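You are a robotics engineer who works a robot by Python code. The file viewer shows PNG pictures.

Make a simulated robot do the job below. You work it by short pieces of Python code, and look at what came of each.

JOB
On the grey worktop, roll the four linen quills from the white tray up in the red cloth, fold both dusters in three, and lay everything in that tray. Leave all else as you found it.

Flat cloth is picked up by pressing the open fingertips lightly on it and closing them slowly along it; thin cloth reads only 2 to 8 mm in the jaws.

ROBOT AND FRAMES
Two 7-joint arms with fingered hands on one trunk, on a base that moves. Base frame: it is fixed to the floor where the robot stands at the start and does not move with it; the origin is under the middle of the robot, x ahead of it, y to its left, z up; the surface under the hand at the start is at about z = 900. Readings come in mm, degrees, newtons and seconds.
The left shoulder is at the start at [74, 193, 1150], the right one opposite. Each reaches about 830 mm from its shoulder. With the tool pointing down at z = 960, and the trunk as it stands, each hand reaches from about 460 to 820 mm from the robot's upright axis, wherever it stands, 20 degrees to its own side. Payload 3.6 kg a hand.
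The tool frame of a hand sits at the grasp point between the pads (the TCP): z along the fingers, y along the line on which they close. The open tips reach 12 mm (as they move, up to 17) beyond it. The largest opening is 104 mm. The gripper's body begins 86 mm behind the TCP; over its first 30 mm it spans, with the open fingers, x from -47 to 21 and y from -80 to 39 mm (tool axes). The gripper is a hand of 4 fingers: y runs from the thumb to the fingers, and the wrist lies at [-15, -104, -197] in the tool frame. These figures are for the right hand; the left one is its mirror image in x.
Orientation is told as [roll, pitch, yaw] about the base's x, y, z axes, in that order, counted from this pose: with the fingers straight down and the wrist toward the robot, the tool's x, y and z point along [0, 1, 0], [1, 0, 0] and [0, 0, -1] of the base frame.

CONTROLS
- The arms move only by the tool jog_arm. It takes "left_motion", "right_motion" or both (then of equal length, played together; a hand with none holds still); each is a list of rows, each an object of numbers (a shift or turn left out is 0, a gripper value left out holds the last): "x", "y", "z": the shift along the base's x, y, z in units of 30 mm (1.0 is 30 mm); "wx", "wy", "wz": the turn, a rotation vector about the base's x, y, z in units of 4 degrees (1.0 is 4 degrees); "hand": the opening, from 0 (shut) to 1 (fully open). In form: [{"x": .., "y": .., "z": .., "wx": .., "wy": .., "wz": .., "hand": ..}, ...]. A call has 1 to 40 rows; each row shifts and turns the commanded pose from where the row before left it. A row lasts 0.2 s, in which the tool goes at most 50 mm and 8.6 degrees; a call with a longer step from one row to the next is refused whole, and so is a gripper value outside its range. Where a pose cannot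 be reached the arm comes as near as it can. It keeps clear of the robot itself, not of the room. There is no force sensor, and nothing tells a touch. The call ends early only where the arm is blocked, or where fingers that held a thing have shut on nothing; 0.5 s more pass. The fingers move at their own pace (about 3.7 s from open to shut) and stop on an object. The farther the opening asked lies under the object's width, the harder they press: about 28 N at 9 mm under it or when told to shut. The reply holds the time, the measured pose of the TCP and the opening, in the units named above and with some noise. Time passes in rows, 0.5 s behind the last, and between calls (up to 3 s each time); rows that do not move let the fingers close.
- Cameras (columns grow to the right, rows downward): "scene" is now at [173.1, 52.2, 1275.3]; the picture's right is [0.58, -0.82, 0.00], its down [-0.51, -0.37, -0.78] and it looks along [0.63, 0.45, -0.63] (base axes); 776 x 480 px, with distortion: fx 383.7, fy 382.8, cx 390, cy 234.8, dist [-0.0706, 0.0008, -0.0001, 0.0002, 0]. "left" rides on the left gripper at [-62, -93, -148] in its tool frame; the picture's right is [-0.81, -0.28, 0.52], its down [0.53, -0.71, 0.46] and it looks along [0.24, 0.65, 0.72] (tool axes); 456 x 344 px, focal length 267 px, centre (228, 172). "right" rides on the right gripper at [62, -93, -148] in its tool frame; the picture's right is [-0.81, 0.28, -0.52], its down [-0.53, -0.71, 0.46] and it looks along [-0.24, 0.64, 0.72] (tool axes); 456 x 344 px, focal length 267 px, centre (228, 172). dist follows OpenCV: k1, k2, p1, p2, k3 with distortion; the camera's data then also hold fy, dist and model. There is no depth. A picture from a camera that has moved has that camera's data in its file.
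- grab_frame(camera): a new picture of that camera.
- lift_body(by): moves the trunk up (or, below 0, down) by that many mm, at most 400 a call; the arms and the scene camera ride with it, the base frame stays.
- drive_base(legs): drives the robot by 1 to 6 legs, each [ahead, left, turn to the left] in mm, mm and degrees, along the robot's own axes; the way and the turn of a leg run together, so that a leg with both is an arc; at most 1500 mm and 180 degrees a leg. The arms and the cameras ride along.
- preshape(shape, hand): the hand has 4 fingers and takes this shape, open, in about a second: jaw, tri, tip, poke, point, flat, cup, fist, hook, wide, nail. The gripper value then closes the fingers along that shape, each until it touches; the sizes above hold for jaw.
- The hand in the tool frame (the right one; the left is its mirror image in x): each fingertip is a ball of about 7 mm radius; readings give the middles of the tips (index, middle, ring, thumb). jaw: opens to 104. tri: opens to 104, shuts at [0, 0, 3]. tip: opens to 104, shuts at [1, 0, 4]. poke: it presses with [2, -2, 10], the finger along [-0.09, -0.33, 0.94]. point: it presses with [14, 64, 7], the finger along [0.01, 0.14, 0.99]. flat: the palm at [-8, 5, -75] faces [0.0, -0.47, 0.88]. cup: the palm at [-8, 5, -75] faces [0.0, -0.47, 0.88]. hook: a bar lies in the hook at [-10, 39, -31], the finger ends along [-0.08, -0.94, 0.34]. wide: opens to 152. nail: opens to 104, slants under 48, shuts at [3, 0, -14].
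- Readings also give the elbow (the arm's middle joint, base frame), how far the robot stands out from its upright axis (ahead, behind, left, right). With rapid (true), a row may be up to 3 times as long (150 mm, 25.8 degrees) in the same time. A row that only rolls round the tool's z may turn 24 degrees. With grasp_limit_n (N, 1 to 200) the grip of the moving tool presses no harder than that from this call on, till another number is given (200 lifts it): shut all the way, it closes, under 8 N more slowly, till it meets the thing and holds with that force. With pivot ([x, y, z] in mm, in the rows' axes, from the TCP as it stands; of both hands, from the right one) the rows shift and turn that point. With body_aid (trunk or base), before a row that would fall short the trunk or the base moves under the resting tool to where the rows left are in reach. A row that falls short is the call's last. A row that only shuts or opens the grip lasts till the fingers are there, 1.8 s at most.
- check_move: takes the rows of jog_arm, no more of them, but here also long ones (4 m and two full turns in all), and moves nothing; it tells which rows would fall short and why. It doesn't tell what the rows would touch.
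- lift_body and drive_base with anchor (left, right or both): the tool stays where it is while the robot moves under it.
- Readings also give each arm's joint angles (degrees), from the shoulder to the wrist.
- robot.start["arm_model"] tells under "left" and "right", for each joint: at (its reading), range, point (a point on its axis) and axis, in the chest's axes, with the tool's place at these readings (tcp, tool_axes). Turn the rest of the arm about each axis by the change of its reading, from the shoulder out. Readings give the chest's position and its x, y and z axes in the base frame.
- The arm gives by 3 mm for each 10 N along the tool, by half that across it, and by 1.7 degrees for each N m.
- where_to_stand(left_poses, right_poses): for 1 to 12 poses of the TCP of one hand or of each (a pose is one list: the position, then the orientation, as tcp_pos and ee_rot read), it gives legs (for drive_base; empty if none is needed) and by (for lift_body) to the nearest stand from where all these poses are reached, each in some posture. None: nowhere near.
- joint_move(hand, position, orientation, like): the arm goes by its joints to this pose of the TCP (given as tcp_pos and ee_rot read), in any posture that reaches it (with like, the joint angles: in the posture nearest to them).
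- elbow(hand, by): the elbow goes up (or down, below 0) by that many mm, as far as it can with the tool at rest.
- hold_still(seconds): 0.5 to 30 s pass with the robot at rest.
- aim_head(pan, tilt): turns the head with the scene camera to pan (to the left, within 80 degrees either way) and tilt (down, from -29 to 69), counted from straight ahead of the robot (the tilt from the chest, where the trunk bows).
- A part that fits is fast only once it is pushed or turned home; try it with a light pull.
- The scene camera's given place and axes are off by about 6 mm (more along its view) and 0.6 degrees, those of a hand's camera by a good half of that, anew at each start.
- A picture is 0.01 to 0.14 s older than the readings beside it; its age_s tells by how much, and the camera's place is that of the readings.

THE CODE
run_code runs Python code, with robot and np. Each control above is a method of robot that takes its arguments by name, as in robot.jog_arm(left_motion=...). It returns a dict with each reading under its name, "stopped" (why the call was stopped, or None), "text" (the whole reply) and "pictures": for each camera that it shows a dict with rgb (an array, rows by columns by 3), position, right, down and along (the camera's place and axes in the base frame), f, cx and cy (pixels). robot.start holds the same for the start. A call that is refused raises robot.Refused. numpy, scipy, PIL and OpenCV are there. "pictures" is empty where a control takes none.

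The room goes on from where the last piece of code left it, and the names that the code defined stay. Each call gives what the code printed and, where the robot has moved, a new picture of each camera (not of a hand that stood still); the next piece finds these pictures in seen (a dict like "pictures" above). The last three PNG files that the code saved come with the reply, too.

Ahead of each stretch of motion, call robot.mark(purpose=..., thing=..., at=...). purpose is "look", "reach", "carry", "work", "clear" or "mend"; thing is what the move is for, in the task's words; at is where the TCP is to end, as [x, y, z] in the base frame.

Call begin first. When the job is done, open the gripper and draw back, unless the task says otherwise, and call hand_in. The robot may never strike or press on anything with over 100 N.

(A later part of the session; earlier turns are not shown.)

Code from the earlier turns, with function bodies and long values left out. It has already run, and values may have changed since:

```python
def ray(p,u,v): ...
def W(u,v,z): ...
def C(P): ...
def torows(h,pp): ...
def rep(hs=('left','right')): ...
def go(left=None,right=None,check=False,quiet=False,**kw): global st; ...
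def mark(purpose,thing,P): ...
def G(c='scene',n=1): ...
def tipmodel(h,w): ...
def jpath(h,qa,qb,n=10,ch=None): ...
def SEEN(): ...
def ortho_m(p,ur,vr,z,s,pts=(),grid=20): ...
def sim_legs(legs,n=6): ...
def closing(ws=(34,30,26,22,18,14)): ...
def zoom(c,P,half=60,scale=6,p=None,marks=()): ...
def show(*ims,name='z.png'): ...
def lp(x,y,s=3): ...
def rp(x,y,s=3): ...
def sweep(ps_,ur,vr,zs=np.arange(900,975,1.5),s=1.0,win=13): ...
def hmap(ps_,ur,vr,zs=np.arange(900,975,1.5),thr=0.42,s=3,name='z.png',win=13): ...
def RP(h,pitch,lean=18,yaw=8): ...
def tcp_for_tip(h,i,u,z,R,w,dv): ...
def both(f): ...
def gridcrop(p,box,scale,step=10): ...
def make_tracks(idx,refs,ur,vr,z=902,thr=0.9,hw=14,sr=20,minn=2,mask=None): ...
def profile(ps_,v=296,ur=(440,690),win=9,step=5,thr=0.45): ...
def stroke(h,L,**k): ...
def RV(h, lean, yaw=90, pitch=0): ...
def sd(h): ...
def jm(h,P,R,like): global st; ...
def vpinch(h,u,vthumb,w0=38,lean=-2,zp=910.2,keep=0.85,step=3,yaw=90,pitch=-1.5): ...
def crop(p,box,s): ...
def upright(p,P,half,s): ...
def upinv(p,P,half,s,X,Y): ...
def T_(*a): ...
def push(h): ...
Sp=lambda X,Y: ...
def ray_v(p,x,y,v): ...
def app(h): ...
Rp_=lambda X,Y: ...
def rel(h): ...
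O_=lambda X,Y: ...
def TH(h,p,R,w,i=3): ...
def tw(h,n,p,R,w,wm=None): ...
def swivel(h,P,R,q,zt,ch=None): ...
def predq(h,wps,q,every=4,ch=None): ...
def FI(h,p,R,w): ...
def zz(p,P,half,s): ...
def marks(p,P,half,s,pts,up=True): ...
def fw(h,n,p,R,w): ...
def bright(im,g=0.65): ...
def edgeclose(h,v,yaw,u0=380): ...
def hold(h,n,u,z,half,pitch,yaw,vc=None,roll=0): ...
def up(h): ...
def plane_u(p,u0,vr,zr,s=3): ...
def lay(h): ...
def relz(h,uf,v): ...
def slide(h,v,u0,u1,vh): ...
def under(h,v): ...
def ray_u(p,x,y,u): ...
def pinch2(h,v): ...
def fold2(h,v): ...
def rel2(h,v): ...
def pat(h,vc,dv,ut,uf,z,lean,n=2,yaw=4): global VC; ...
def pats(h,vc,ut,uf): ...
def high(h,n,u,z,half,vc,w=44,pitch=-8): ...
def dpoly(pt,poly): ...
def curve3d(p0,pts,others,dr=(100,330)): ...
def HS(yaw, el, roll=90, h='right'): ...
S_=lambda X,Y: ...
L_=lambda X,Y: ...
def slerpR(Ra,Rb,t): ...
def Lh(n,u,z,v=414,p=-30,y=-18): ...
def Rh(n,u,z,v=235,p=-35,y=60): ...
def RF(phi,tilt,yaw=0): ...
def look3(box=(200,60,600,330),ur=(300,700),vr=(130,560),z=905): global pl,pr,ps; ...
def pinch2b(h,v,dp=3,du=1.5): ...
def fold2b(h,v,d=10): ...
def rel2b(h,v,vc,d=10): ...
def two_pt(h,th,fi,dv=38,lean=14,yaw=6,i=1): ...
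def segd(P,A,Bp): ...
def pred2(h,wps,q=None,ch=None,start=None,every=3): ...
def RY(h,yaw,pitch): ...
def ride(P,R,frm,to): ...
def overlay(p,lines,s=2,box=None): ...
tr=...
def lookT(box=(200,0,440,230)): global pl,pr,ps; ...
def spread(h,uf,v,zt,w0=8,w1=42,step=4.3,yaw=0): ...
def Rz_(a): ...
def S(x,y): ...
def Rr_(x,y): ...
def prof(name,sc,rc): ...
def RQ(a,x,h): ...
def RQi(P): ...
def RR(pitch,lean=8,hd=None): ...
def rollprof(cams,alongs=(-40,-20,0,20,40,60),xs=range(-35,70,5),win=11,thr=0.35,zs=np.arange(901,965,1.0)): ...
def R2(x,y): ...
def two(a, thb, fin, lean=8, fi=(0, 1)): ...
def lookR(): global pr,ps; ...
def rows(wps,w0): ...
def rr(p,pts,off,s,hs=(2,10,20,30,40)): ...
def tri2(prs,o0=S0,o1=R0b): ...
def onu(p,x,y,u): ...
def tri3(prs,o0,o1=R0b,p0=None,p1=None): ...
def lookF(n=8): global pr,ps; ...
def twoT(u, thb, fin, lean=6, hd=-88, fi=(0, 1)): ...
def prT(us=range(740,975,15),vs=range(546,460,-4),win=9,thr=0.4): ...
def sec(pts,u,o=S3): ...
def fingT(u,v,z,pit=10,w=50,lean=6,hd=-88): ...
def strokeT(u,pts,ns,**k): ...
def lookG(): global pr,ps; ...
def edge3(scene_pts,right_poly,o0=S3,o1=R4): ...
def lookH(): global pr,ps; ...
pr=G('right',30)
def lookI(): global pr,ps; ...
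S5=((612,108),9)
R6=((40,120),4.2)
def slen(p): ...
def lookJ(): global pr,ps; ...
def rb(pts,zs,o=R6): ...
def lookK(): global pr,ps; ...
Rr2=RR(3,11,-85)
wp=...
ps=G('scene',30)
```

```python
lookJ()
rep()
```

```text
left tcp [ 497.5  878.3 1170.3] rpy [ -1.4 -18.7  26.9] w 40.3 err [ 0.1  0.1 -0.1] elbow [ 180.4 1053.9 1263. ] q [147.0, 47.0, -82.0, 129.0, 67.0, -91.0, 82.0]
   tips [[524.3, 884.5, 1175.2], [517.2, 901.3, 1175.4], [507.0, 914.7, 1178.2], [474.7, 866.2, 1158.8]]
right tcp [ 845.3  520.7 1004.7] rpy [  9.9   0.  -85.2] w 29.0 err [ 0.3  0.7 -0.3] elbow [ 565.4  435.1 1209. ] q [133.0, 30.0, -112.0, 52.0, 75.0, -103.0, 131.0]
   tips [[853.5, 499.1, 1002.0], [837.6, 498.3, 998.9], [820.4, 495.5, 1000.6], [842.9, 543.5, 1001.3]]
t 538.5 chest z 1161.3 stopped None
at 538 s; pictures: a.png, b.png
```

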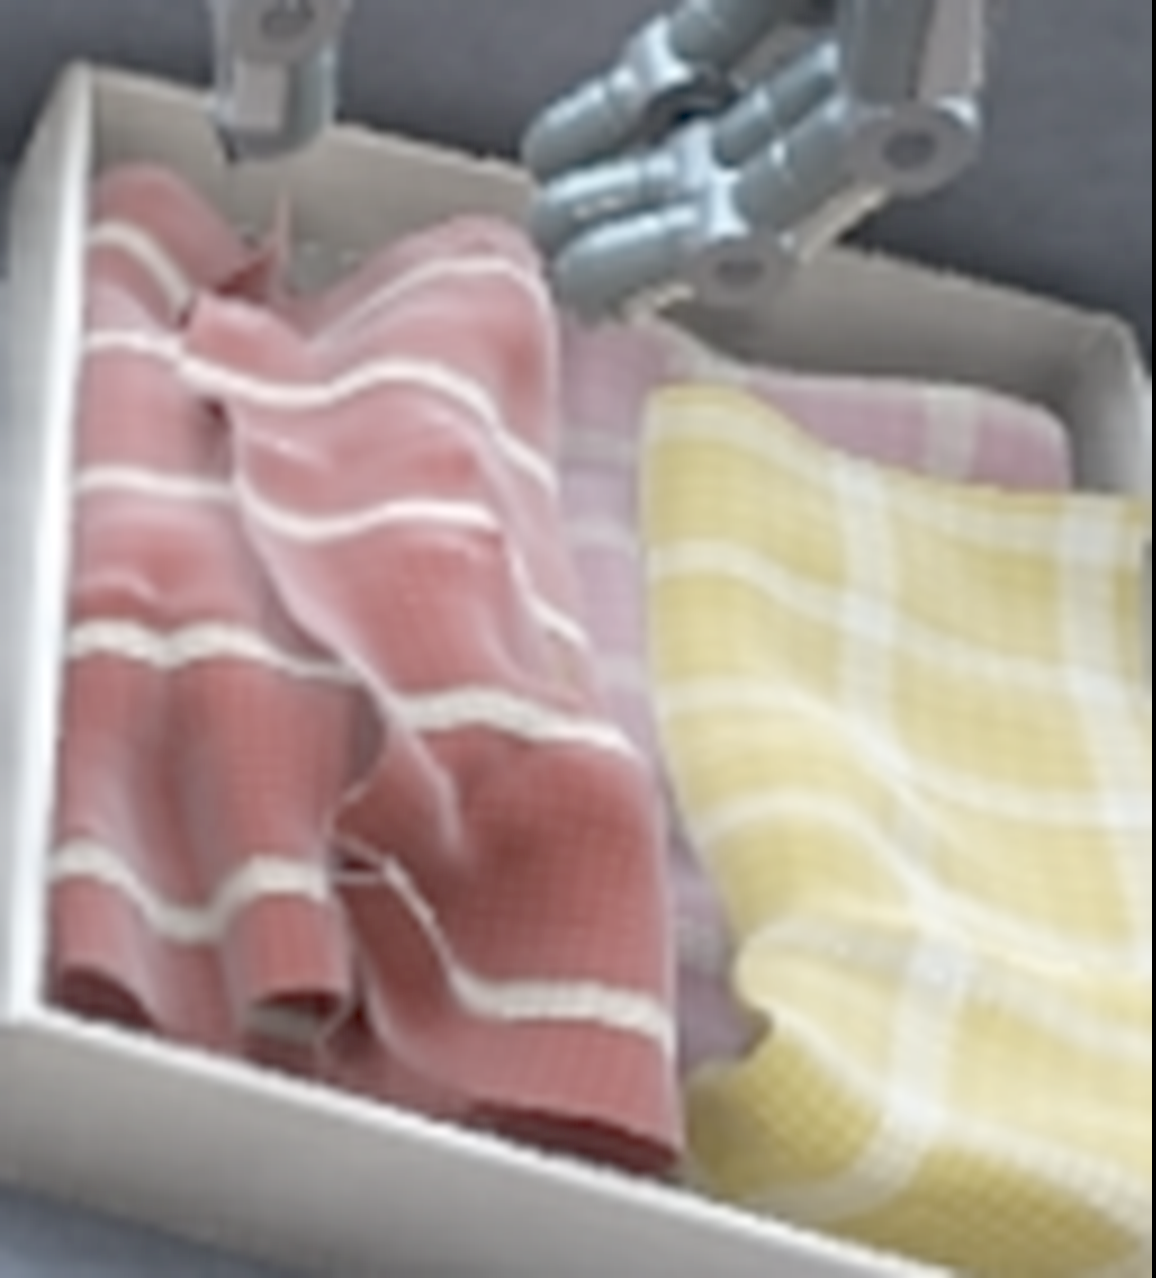

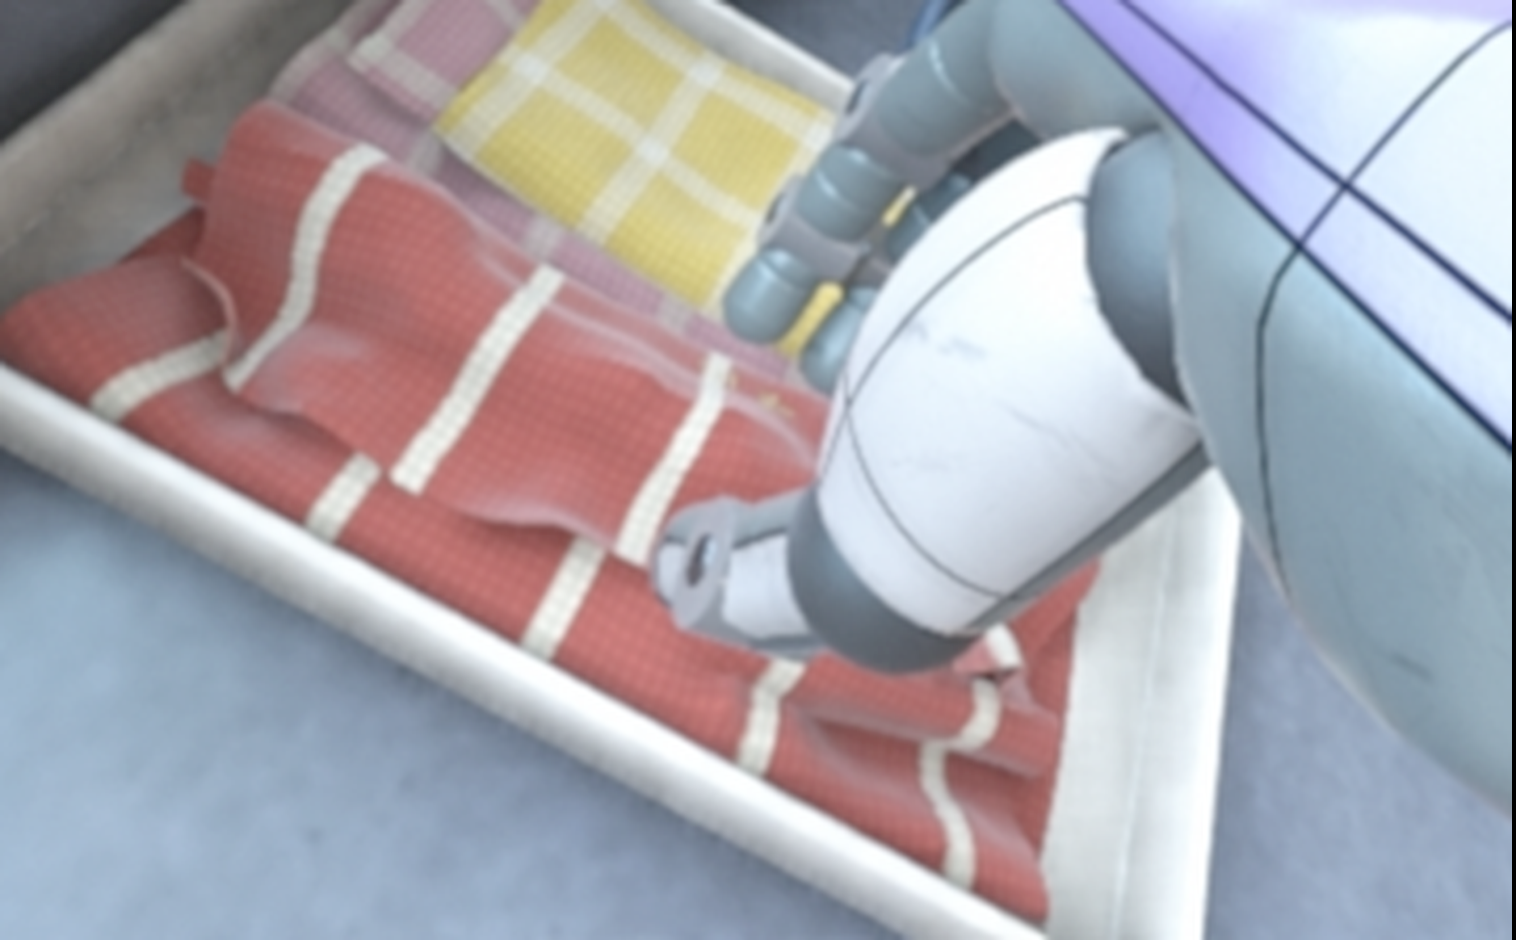

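```python
ps0,pr0=ps,pr
P=W(768,516,1000)
mark('reach','red cloth',P)
go(right=[(4,P,RR(0,10,-85),29)])
lookJ()
```

```text
right tcp [768.4 516.5 999.5] rpy [ 10.    0.  -85.2] w 28.7 err [ 0.4  0.5 -0.5] elbow [ 556.5  373.7 1225. ] q [139.0, 41.0, -114.0, 82.0, 79.0, -109.0, 149.0]
   tips [[777.2, 495.9, 996.9], [760.7, 494.1, 993.7], [742.6, 492.7, 994.7], [766.0, 539.3, 996.1]]
t 539.8 chest z 1161.4 stopped None
at 540 s; pictures: scene, right, a.png, b.png
```

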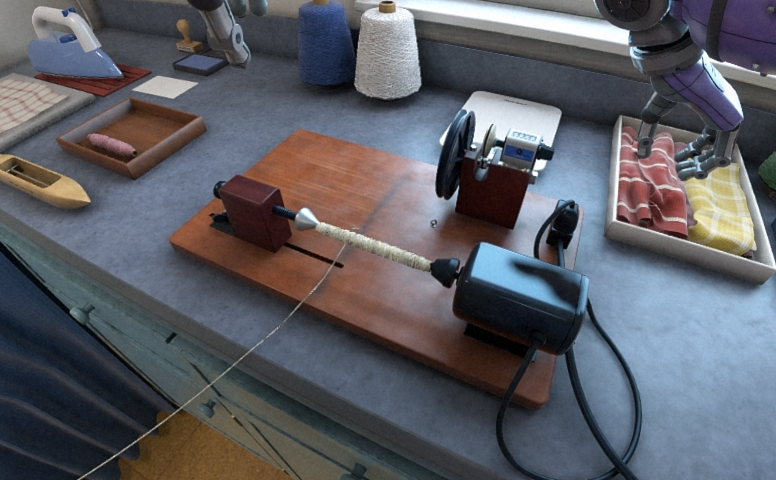

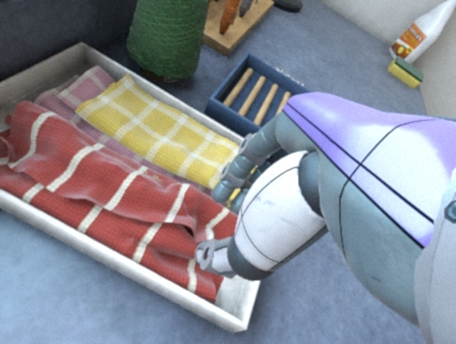

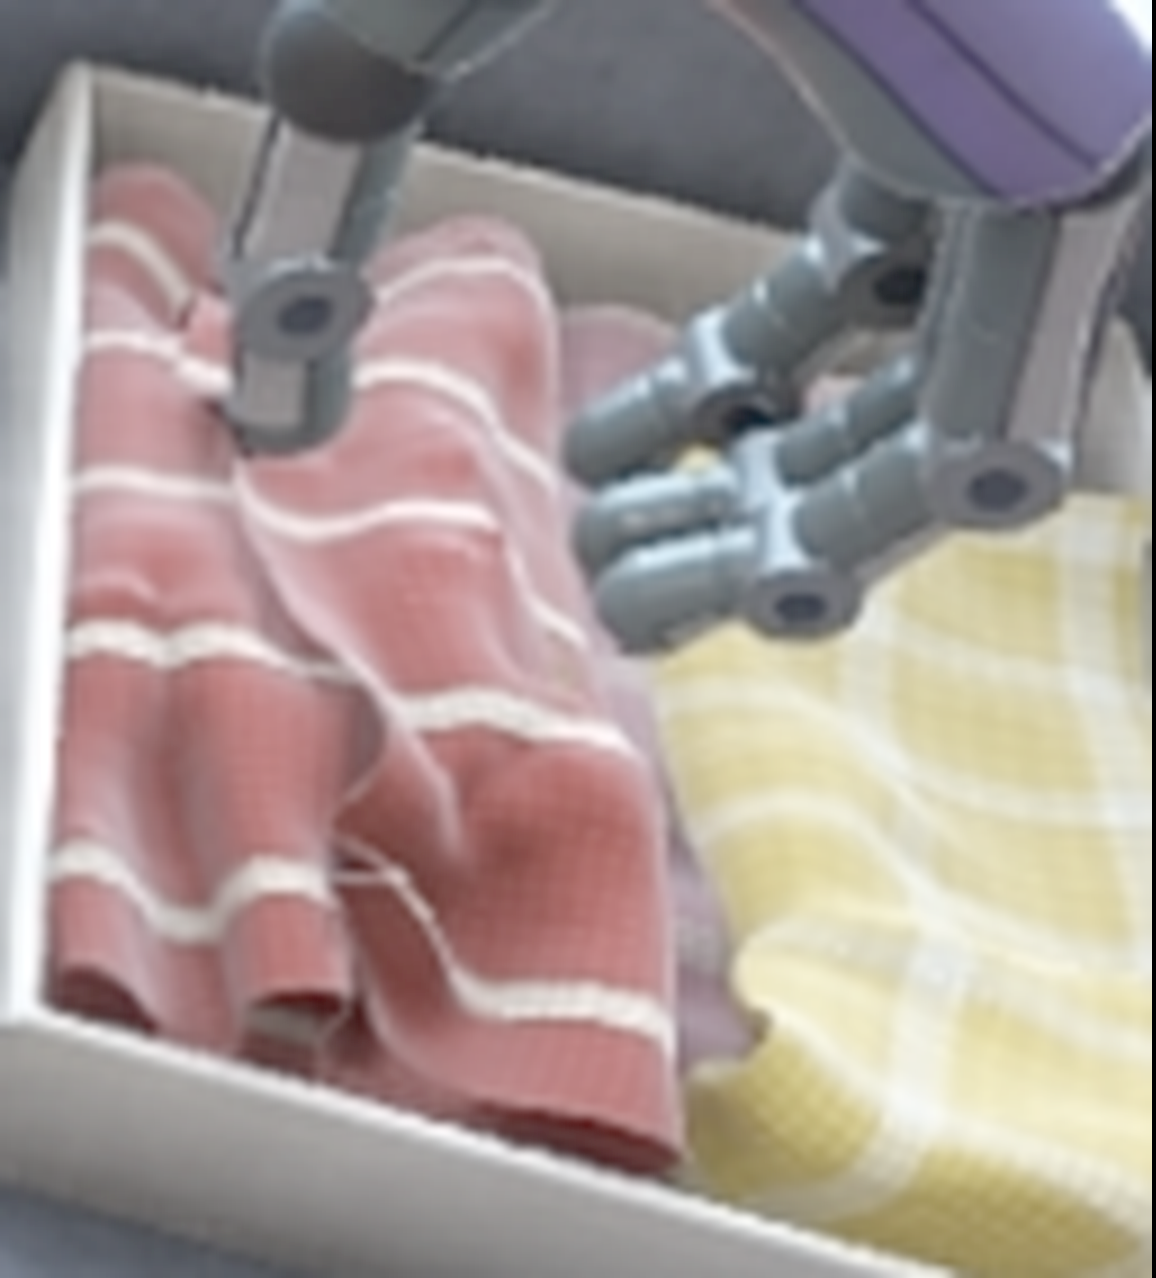

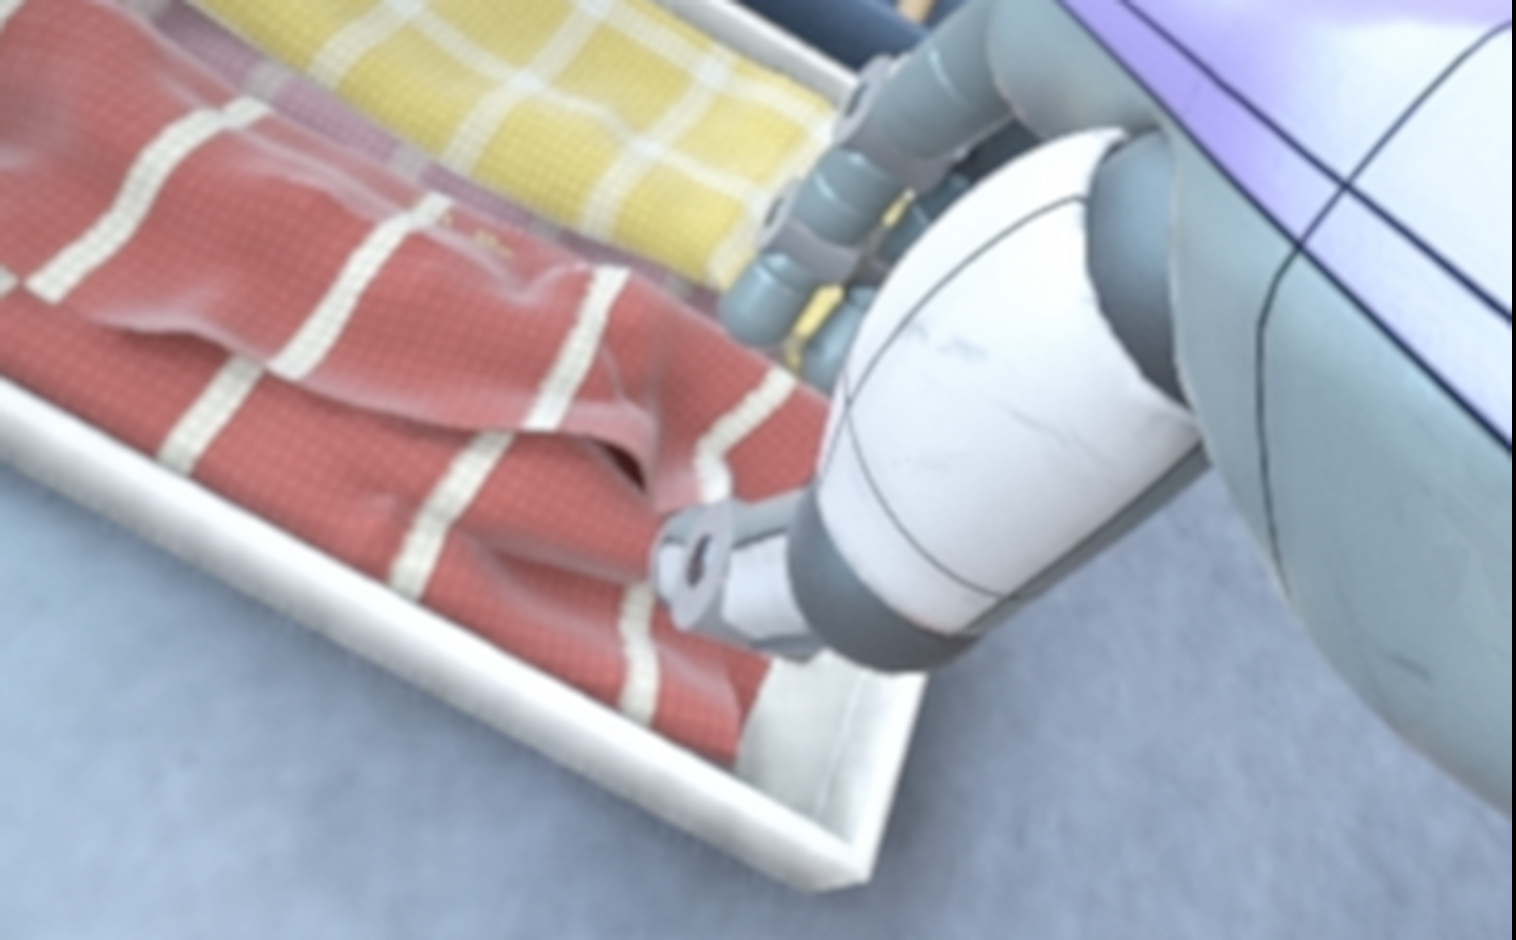

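```python
print('tail edge ends of stripes')
tri3([((180,368),(45,290)),((237,487),(288,370)),((400,712),(540,422)),((380,868),(712,505)),((335,820),(650,495)),((452,822),(645,415))],S5,R6,p0=ps0)
print('tail right side')
tri3([((632,752),(612,272)),((585,640),(435,205)),((560,670),(488,240)),((670,1025),(785,378)),((470,995),(708,452)),((498,520),(385,228))],S5,R6,p0=ps0)
print('under layer')
tri3([((225,638),(440,520)),((155,655),(425,545)),((105,635),(412,575)),((290,875),(638,600)),((190,925),(635,655)),((90,860),(638,705))],S5,R6,p0=ps0)
print('under stripe u800',sec([(70,645),(105,635),(155,655),(225,638),(290,662),(330,672),(362,680)],806,S5))
print('tail stripe u800',sec([(400,712),(440,708),(480,700),(540,725),(600,738),(632,752)],800,S5))
print('tail stripe u849',sec([(237,487),(270,515),(310,530),(370,518),(430,508),(495,520),(520,580),(585,640)],849,S5))
print('tail stripe u896',sec([(180,368),(240,390),(310,402),(360,378),(410,368),(470,400),(510,455),(555,490)],896,S5))
```

```text
tail edge ends of stripes
(180, 368) [896.8 529.2 929.2] 0.2
(237, 487) [849.4 522.2 936.3] 0.2
(400, 712) [803.1 498.7 930.7] 6.8
(380, 868) [762.2 499.2 931.1] 0.7
(335, 820) [774.9 503.8 928.8] 0.5
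(452, 822) [784.2 486.7 927.8] 0.6
tail right side
(632, 752) [807.4 461.8 933.5] 0.5
(585, 640) [851.8 462.8 923.5] 2.6
(560, 670) [836.  467.7 927.2] 0.2
(670, 1025) [757.9 454.  921.4] 1.7
(470, 995) [765.7 477.2 911.1] 1.3
(498, 520) [852.7 484.4 939.9] 3.1
under layer
(225, 638) [809.2 526.5 931.5] 8.7
(155, 655) [809.4 532.5 925.8] 4.3
(105, 635) [808.1 540.2 928. ] 2.6
(290, 875) [765.8 514.4 920.9] 13.3
(190, 925) [760.2 523.3 911.8] 9.9
(90, 860) [756.9 538.4 921.6] 3.4
under stripe u800 [[543, 926], [539, 930], [531, 929], [523, 935], [513, 934], [507, 934], [502, 934]]
tail stripe u800 [[497, 934], [492, 937], [487, 940], [478, 939], [470, 939], [464, 938]]
tail stripe u849 [[522, 937], [516, 933], [509, 932], [502, 937], [494, 942], [485, 943], [476, 934], [463, 926]]
tail stripe u896 [[529, 930], [519, 928], [507, 930], [502, 936], [496, 940], [484, 937], [474, 929], [465, 925]]
at 540 s; pictures: none, as the robot has not moved
```

```python
show(bright(np.array(crop(ps0,(630,160,690,225),18)),0.6),name='a.png')
show(bright(np.array(crop(pr,(90,170,230,280),10)),0.7),name='b.png')
show(bright(np.array(crop(pr0,(170,230,320,344),9)),0.7),name='c.png')
print(C(ps0['position']),C(pr['position']),C(pr0['position']))
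```

```text
[ 276.8  654.4 1259.9] [ 794.1  611.8 1152.7] [ 871.1  616.  1157.8]
at 540 s; pictures: a.png, b.png, c.png
```

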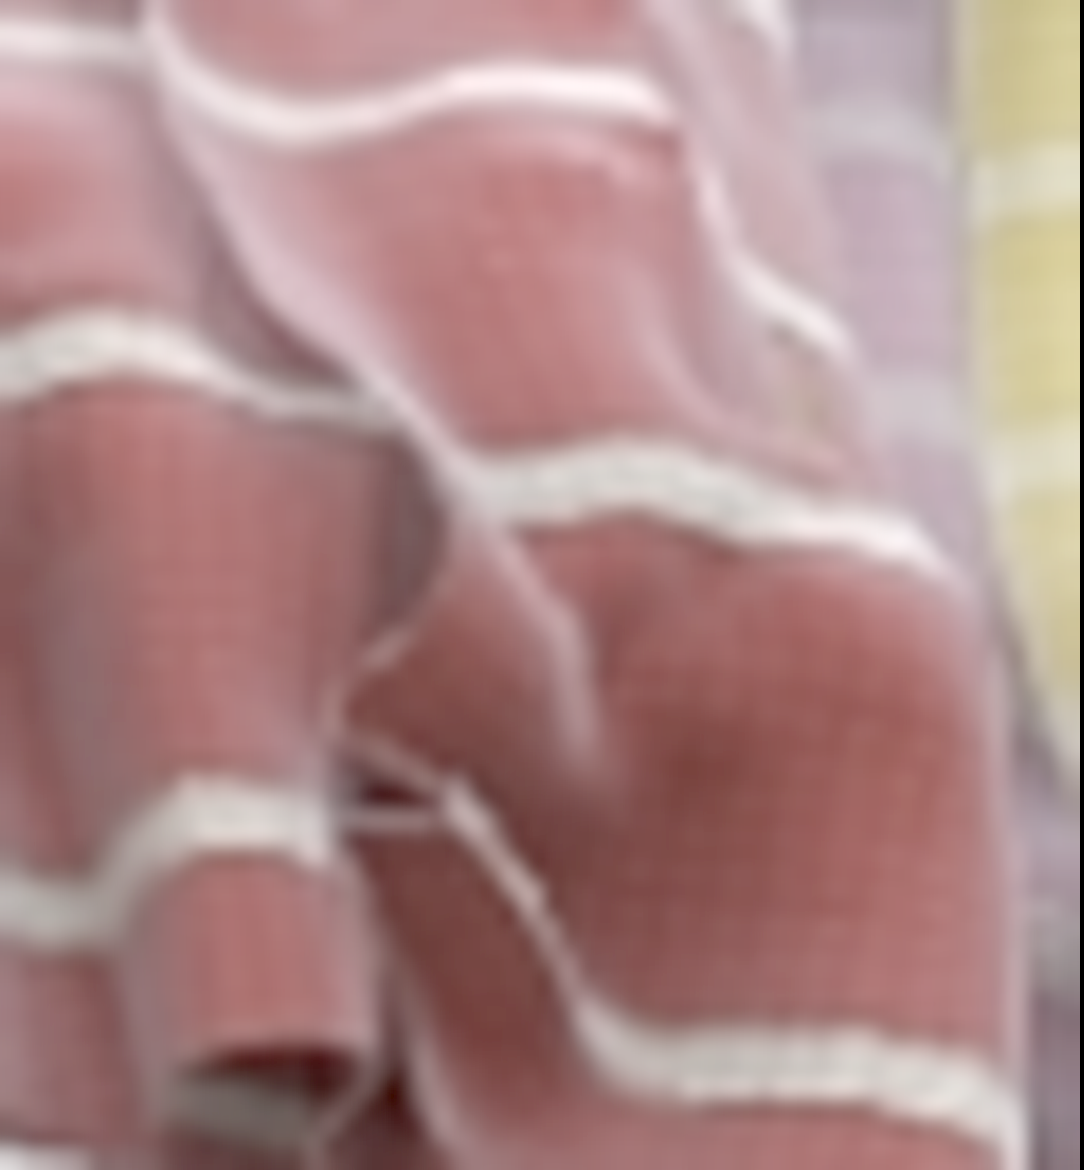

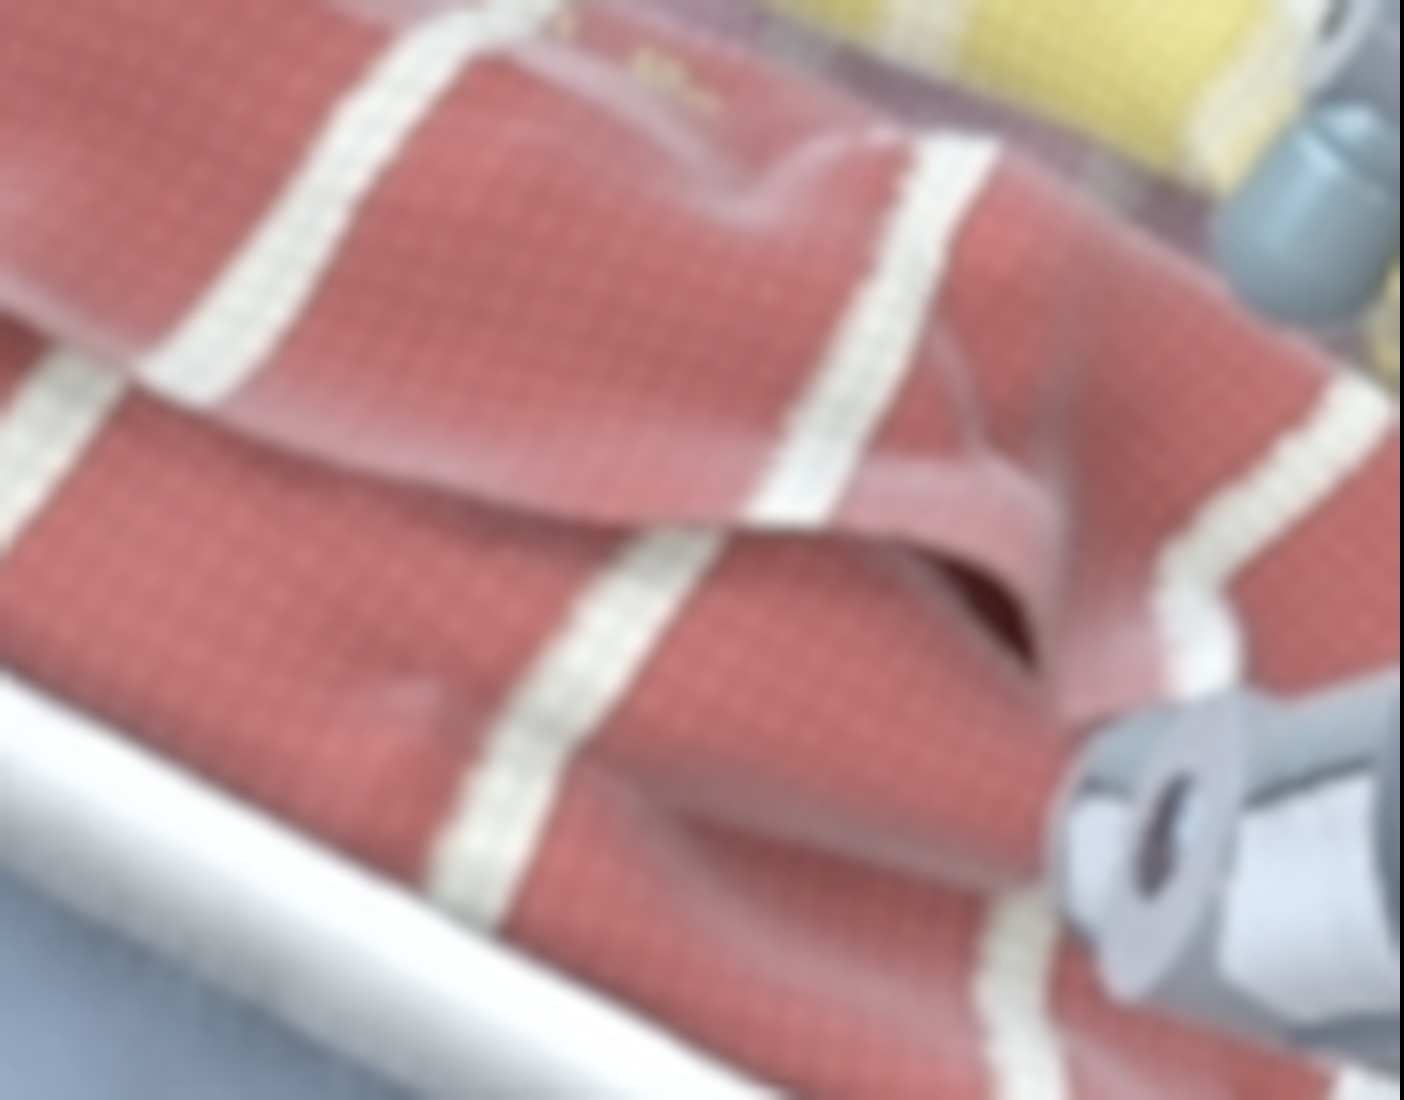

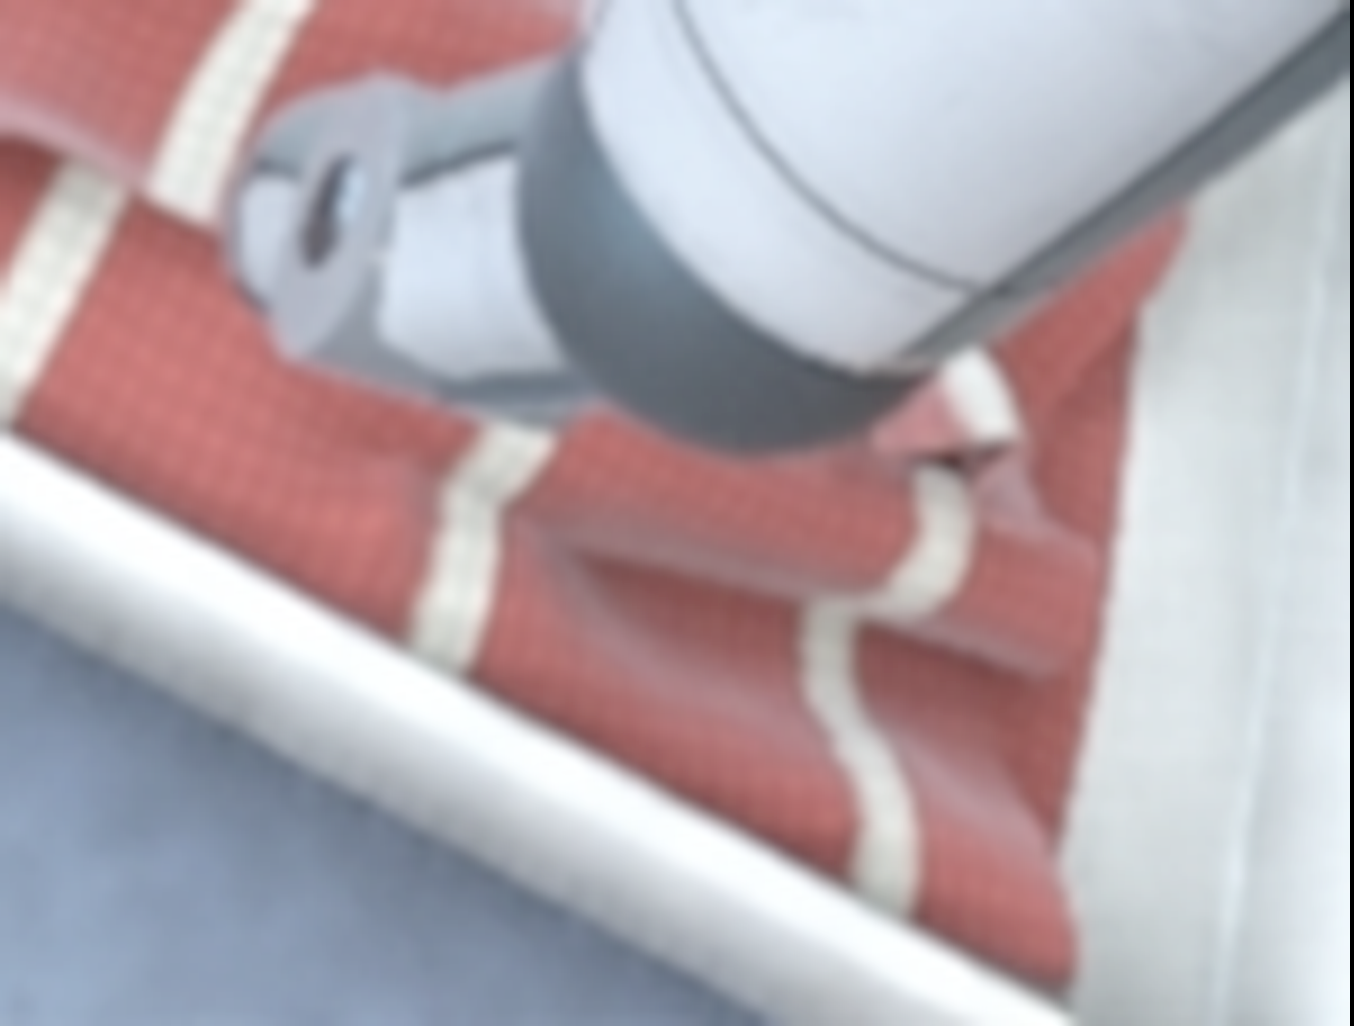

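```python
def curve3(cs,os_,cr,or_,p0,p1,n=12):
    cs=np.array(cs,float);cr=np.array(cr,float)
    tt=np.linspace(0,len(cs)-1,600);S_=np.stack([np.interp(tt,np.arange(len(cs)),cs[:,i]) for i in (0,1)],1)
    D0=np.array([ray(p0,x/os_[1]+os_[0][0]-.5,y/os_[1]+os_[0][1]-.5) for x,y in S_])
    for x,y in cr:
        d1=ray(p1,x/or_[1]+or_[0][0]-.5,y/or_[1]+or_[0][1]-.5);b=p1['position']-p0['position']
        N=np.cross(D0,d1);N/=np.linalg.norm(N,axis=1)[:,None];e=N@b
        idx=np.where(np.sign(e[1:])!=np.sign(e[:-1]))[0]
        if not len(idx): idx=[np.argmin(abs(e))]
        o=[]
        for i in idx:
            t=np.linalg.lstsq(np.stack([D0[i],-d1],1),b,rcond=None)[0];o.append((C(p1['position']+t[1]*d1).tolist(),S_[i].round().tolist(),round(float(e[i]),1)))
        print((x,y),o)
OA=((630,160),18);OB=((90,170),10)
print('edge')
curve3([(150,40),(175,140),(215,220),(260,300),(330,360),(400,420),(445,500),(440,570),(385,650),(335,720)],OA,[(170,392),(300,455),(450,498),(600,520),(790,522),(900,540),(980,570),(1030,630),(1050,700)],OB,ps0,pr)
print('tail stripe')
curve3([(330,360),(400,425),(470,490),(540,490),(640,475),(740,510),(880,535),(940,565)],OA,[(790,520),(820,460),(860,380),(900,290),(930,220),(955,150)],OB,ps0,pr)
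print('under stripe')
curve3([(-120,330),(-60,345),(0,365),(100,345),(170,355),(260,400),(400,415)],OA,[(465,900),(490,820),(530,740),(580,670),(630,600),(680,540)],OB,ps0,pr)
print('ridge')
curve3([(470,520),(520,570),(565,630),(585,750)],OA,[(1040,620),(1050,560),(1040,500),(990,455)],OB,ps0,pr)
```

```text
edge
(np.float64(170.0), np.float64(392.0)) [([850.1, 523.1, 935.3], [150.0, 40.0], 1.1)]
(np.float64(300.0), np.float64(455.0)) [([837.0, 525.5, 942.9], [150.0, 40.0], 0.4)]
(np.float64(450.0), np.float64(498.0)) [([825.9, 521.4, 940.4], [182.0, 154.0], -0.0)]
(np.float64(600.0), np.float64(520.0)) [([815.1, 515.7, 938.1], [243.0, 270.0], -0.0)]
(np.float64(790.0), np.float64(522.0)) [([801.6, 508.0, 939.4], [354.0, 381.0], -0.0), ([802.5, 495.5, 913.8], [370.0, 672.0], 0.0)]
(np.float64(900.0), np.float64(540.0)) [([792.8, 505.8, 942.3], [402.0, 424.0], -0.0), ([792.7, 498.1, 927.0], [414.0, 607.0], 0.0)]
(np.float64(980.0), np.float64(570.0)) [([785.6, 505.7, 944.6], [419.0, 454.0], -0.0), ([785.2, 500.3, 934.0], [429.0, 586.0], 0.0)]
(np.float64(1030.0), np.float64(630.0)) [([780.0, 511.6, 951.4], [380.0, 403.0], -0.0), ([778.7, 502.5, 933.1], [394.0, 636.0], 0.0)]
(np.float64(1050.0), np.float64(700.0)) [([776.4, 518.5, 956.6], [316.0, 348.0], -0.0)]
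tail stripe
(np.float64(790.0), np.float64(520.0)) [([801.7, 507.7, 939.1], [356.0, 384.0], -0.0)]
(np.float64(820.0), np.float64(460.0)) [([802.5, 498.6, 933.6], [445.0, 467.0], -0.0)]
(np.float64(860.0), np.float64(380.0)) [([803.2, 490.0, 934.3], [564.0, 486.0], -0.0)]
(np.float64(900.0), np.float64(290.0)) [([804.5, 480.8, 935.9], [698.0, 495.0], -0.0)]
(np.float64(930.0), np.float64(220.0)) [([805.7, 472.3, 935.6], [809.0, 522.0], -0.1)]
(np.float64(955.0), np.float64(150.0)) [([807.4, 463.0, 934.2], [925.0, 558.0], -0.0)]
under stripe
(np.float64(465.0), np.float64(900.0)) [([807.9, 544.0, 927.5], [-120.0, 330.0], 4.7)]
(np.float64(490.0), np.float64(820.0)) [([809.7, 537.7, 927.6], [-102.0, 335.0], -0.0)]
(np.float64(530.0), np.float64(740.0)) [([810.7, 530.3, 926.9], [-9.0, 362.0], -0.0)]
(np.float64(580.0), np.float64(670.0)) [([810.1, 524.6, 930.7], [84.0, 348.0], -0.0)]
(np.float64(630.0), np.float64(600.0)) [([809.8, 517.8, 932.1], [181.0, 361.0], -0.0)]
(np.float64(680.0), np.float64(540.0)) [([809.1, 510.5, 931.1], [271.0, 401.0], -0.1)]
ridge
(np.float64(1040.0), np.float64(620.0)) [([779.0, 505.9, 942.5], [470.0, 520.0], 4.2)]
(np.float64(1050.0), np.float64(560.0)) [([780.7, 500.7, 942.8], [479.0, 529.0], -0.0)]
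(np.float64(1040.0), np.float64(500.0)) [([783.6, 492.3, 935.8], [550.0, 610.0], -0.0)]
(np.float64(990.0), np.float64(455.0)) [([789.3, 482.6, 921.1], [585.0, 750.0], -0.1)]
at 540 s; pictures: none, as the robot has not moved
```

```python
u0=803
A0=twoT(u0,(527,958),(487,964),lean=7,hd=-85)
A1=twoT(u0,(524,937.5),(488,943),lean=7,hd=-85)
A2=twoT(u0,(513,935.5),(496,941),lean=7,hd=-85)
for a in (A0,A1,A2): print(C(a[0]),round(a[2],1),C(a[0]+tipmodel('right',a[2])@a[1].T).tolist())
wp=[(4,*A0),(4,*A1),(5,*A2),(2,A2[0],A2[1],0),(3,A2[0],A2[1],0)]
mark('reach','red cloth',A2[0])
go(right=rows(wp,29),grasp_limit_n=12)
lookJ()
```

```text
[803.  507.4 964.8] 26.3 [[811.1, 488.1, 965.0], [794.5, 485.9, 963.0], [778.5, 483.8, 965.9], [801.8, 527.0, 958.0]]
[803.  506.4 944. ] 22.1 [[810.9, 489.0, 944.0], [794.3, 487.0, 942.0], [778.2, 484.9, 944.8], [802.0, 524.0, 937.5]]
[803.  505.5 941.8] 2.8 [[810.2, 497.1, 942.0], [793.5, 494.9, 940.0], [777.2, 493.3, 942.4], [802.7, 513.0, 935.5]]
right tcp [802.5 506.3 941.8] rpy [  6.8 -22.6 -85.1] w 6.9 err [-0.5  0.8 -0. ] elbow [ 568.   469.2 1176. ] q [127.0, 23.0, -124.0, 58.0, 71.0, -111.0, 140.0]
   tips [[809.6, 499.8, 943.6], [791.9, 498.5, 941.2], [775.4, 498.1, 940.0], [802.1, 506.5, 943.5]]
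t 543.9 chest z 1162.2 stopped None
at 544 s; pictures: scene, right, a.png, b.png
```

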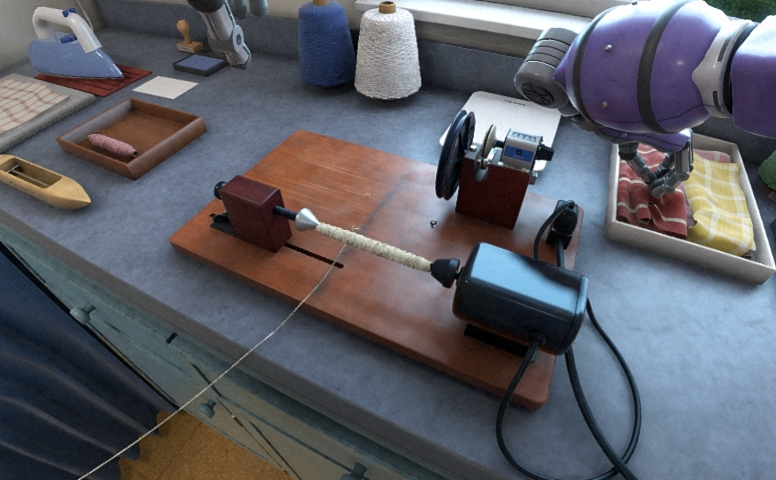

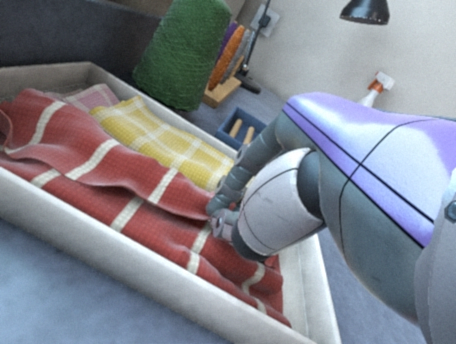

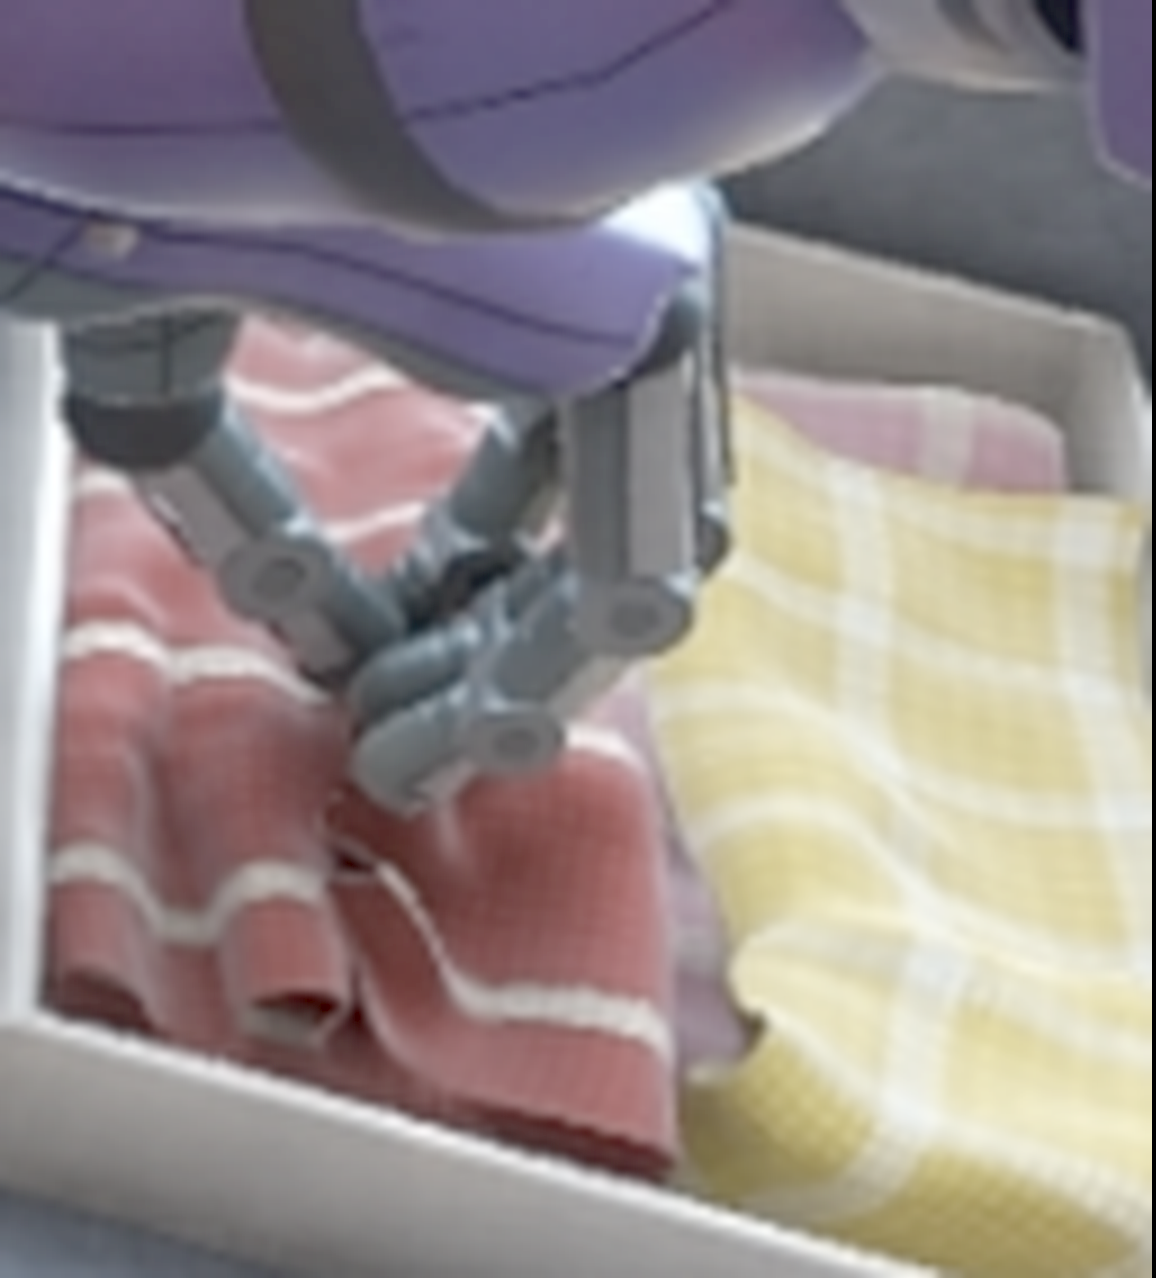

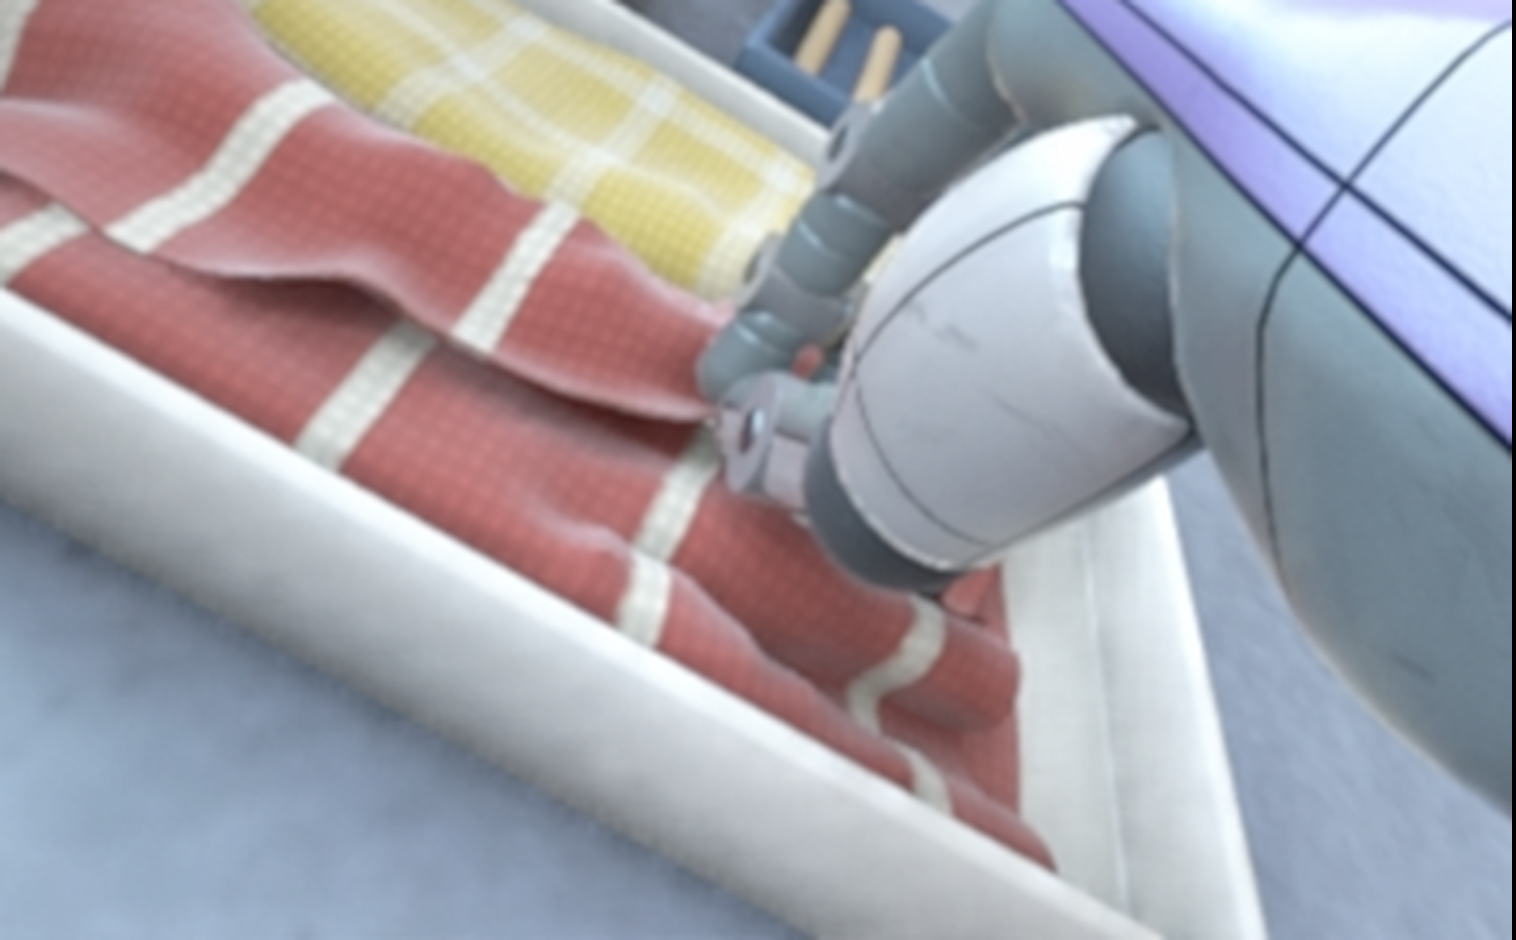

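```python
R_=A2[1]
mark('work','red cloth',W(803,530,948))
go(right=rows([(4,W(803,516,951),R_,0)],0))
lookJ()
```

```text
right tcp [803.  517.  950.9] rpy [  6.8 -22.6 -85.1] w 5.3 err [-0.   1.  -0.1] elbow [ 565.8  478.8 1178. ] q [127.0, 22.0, -123.0, 56.0, 71.0, -112.0, 139.0]
   tips [[809.4, 509.6, 951.3], [792.3, 509.2, 950.3], [775.4, 510.0, 949.2], [802.6, 517.2, 952.6]]
t 545.3 chest z 1162.2 stopped None
at 545 s; pictures: scene, right, a.png, b.png
```

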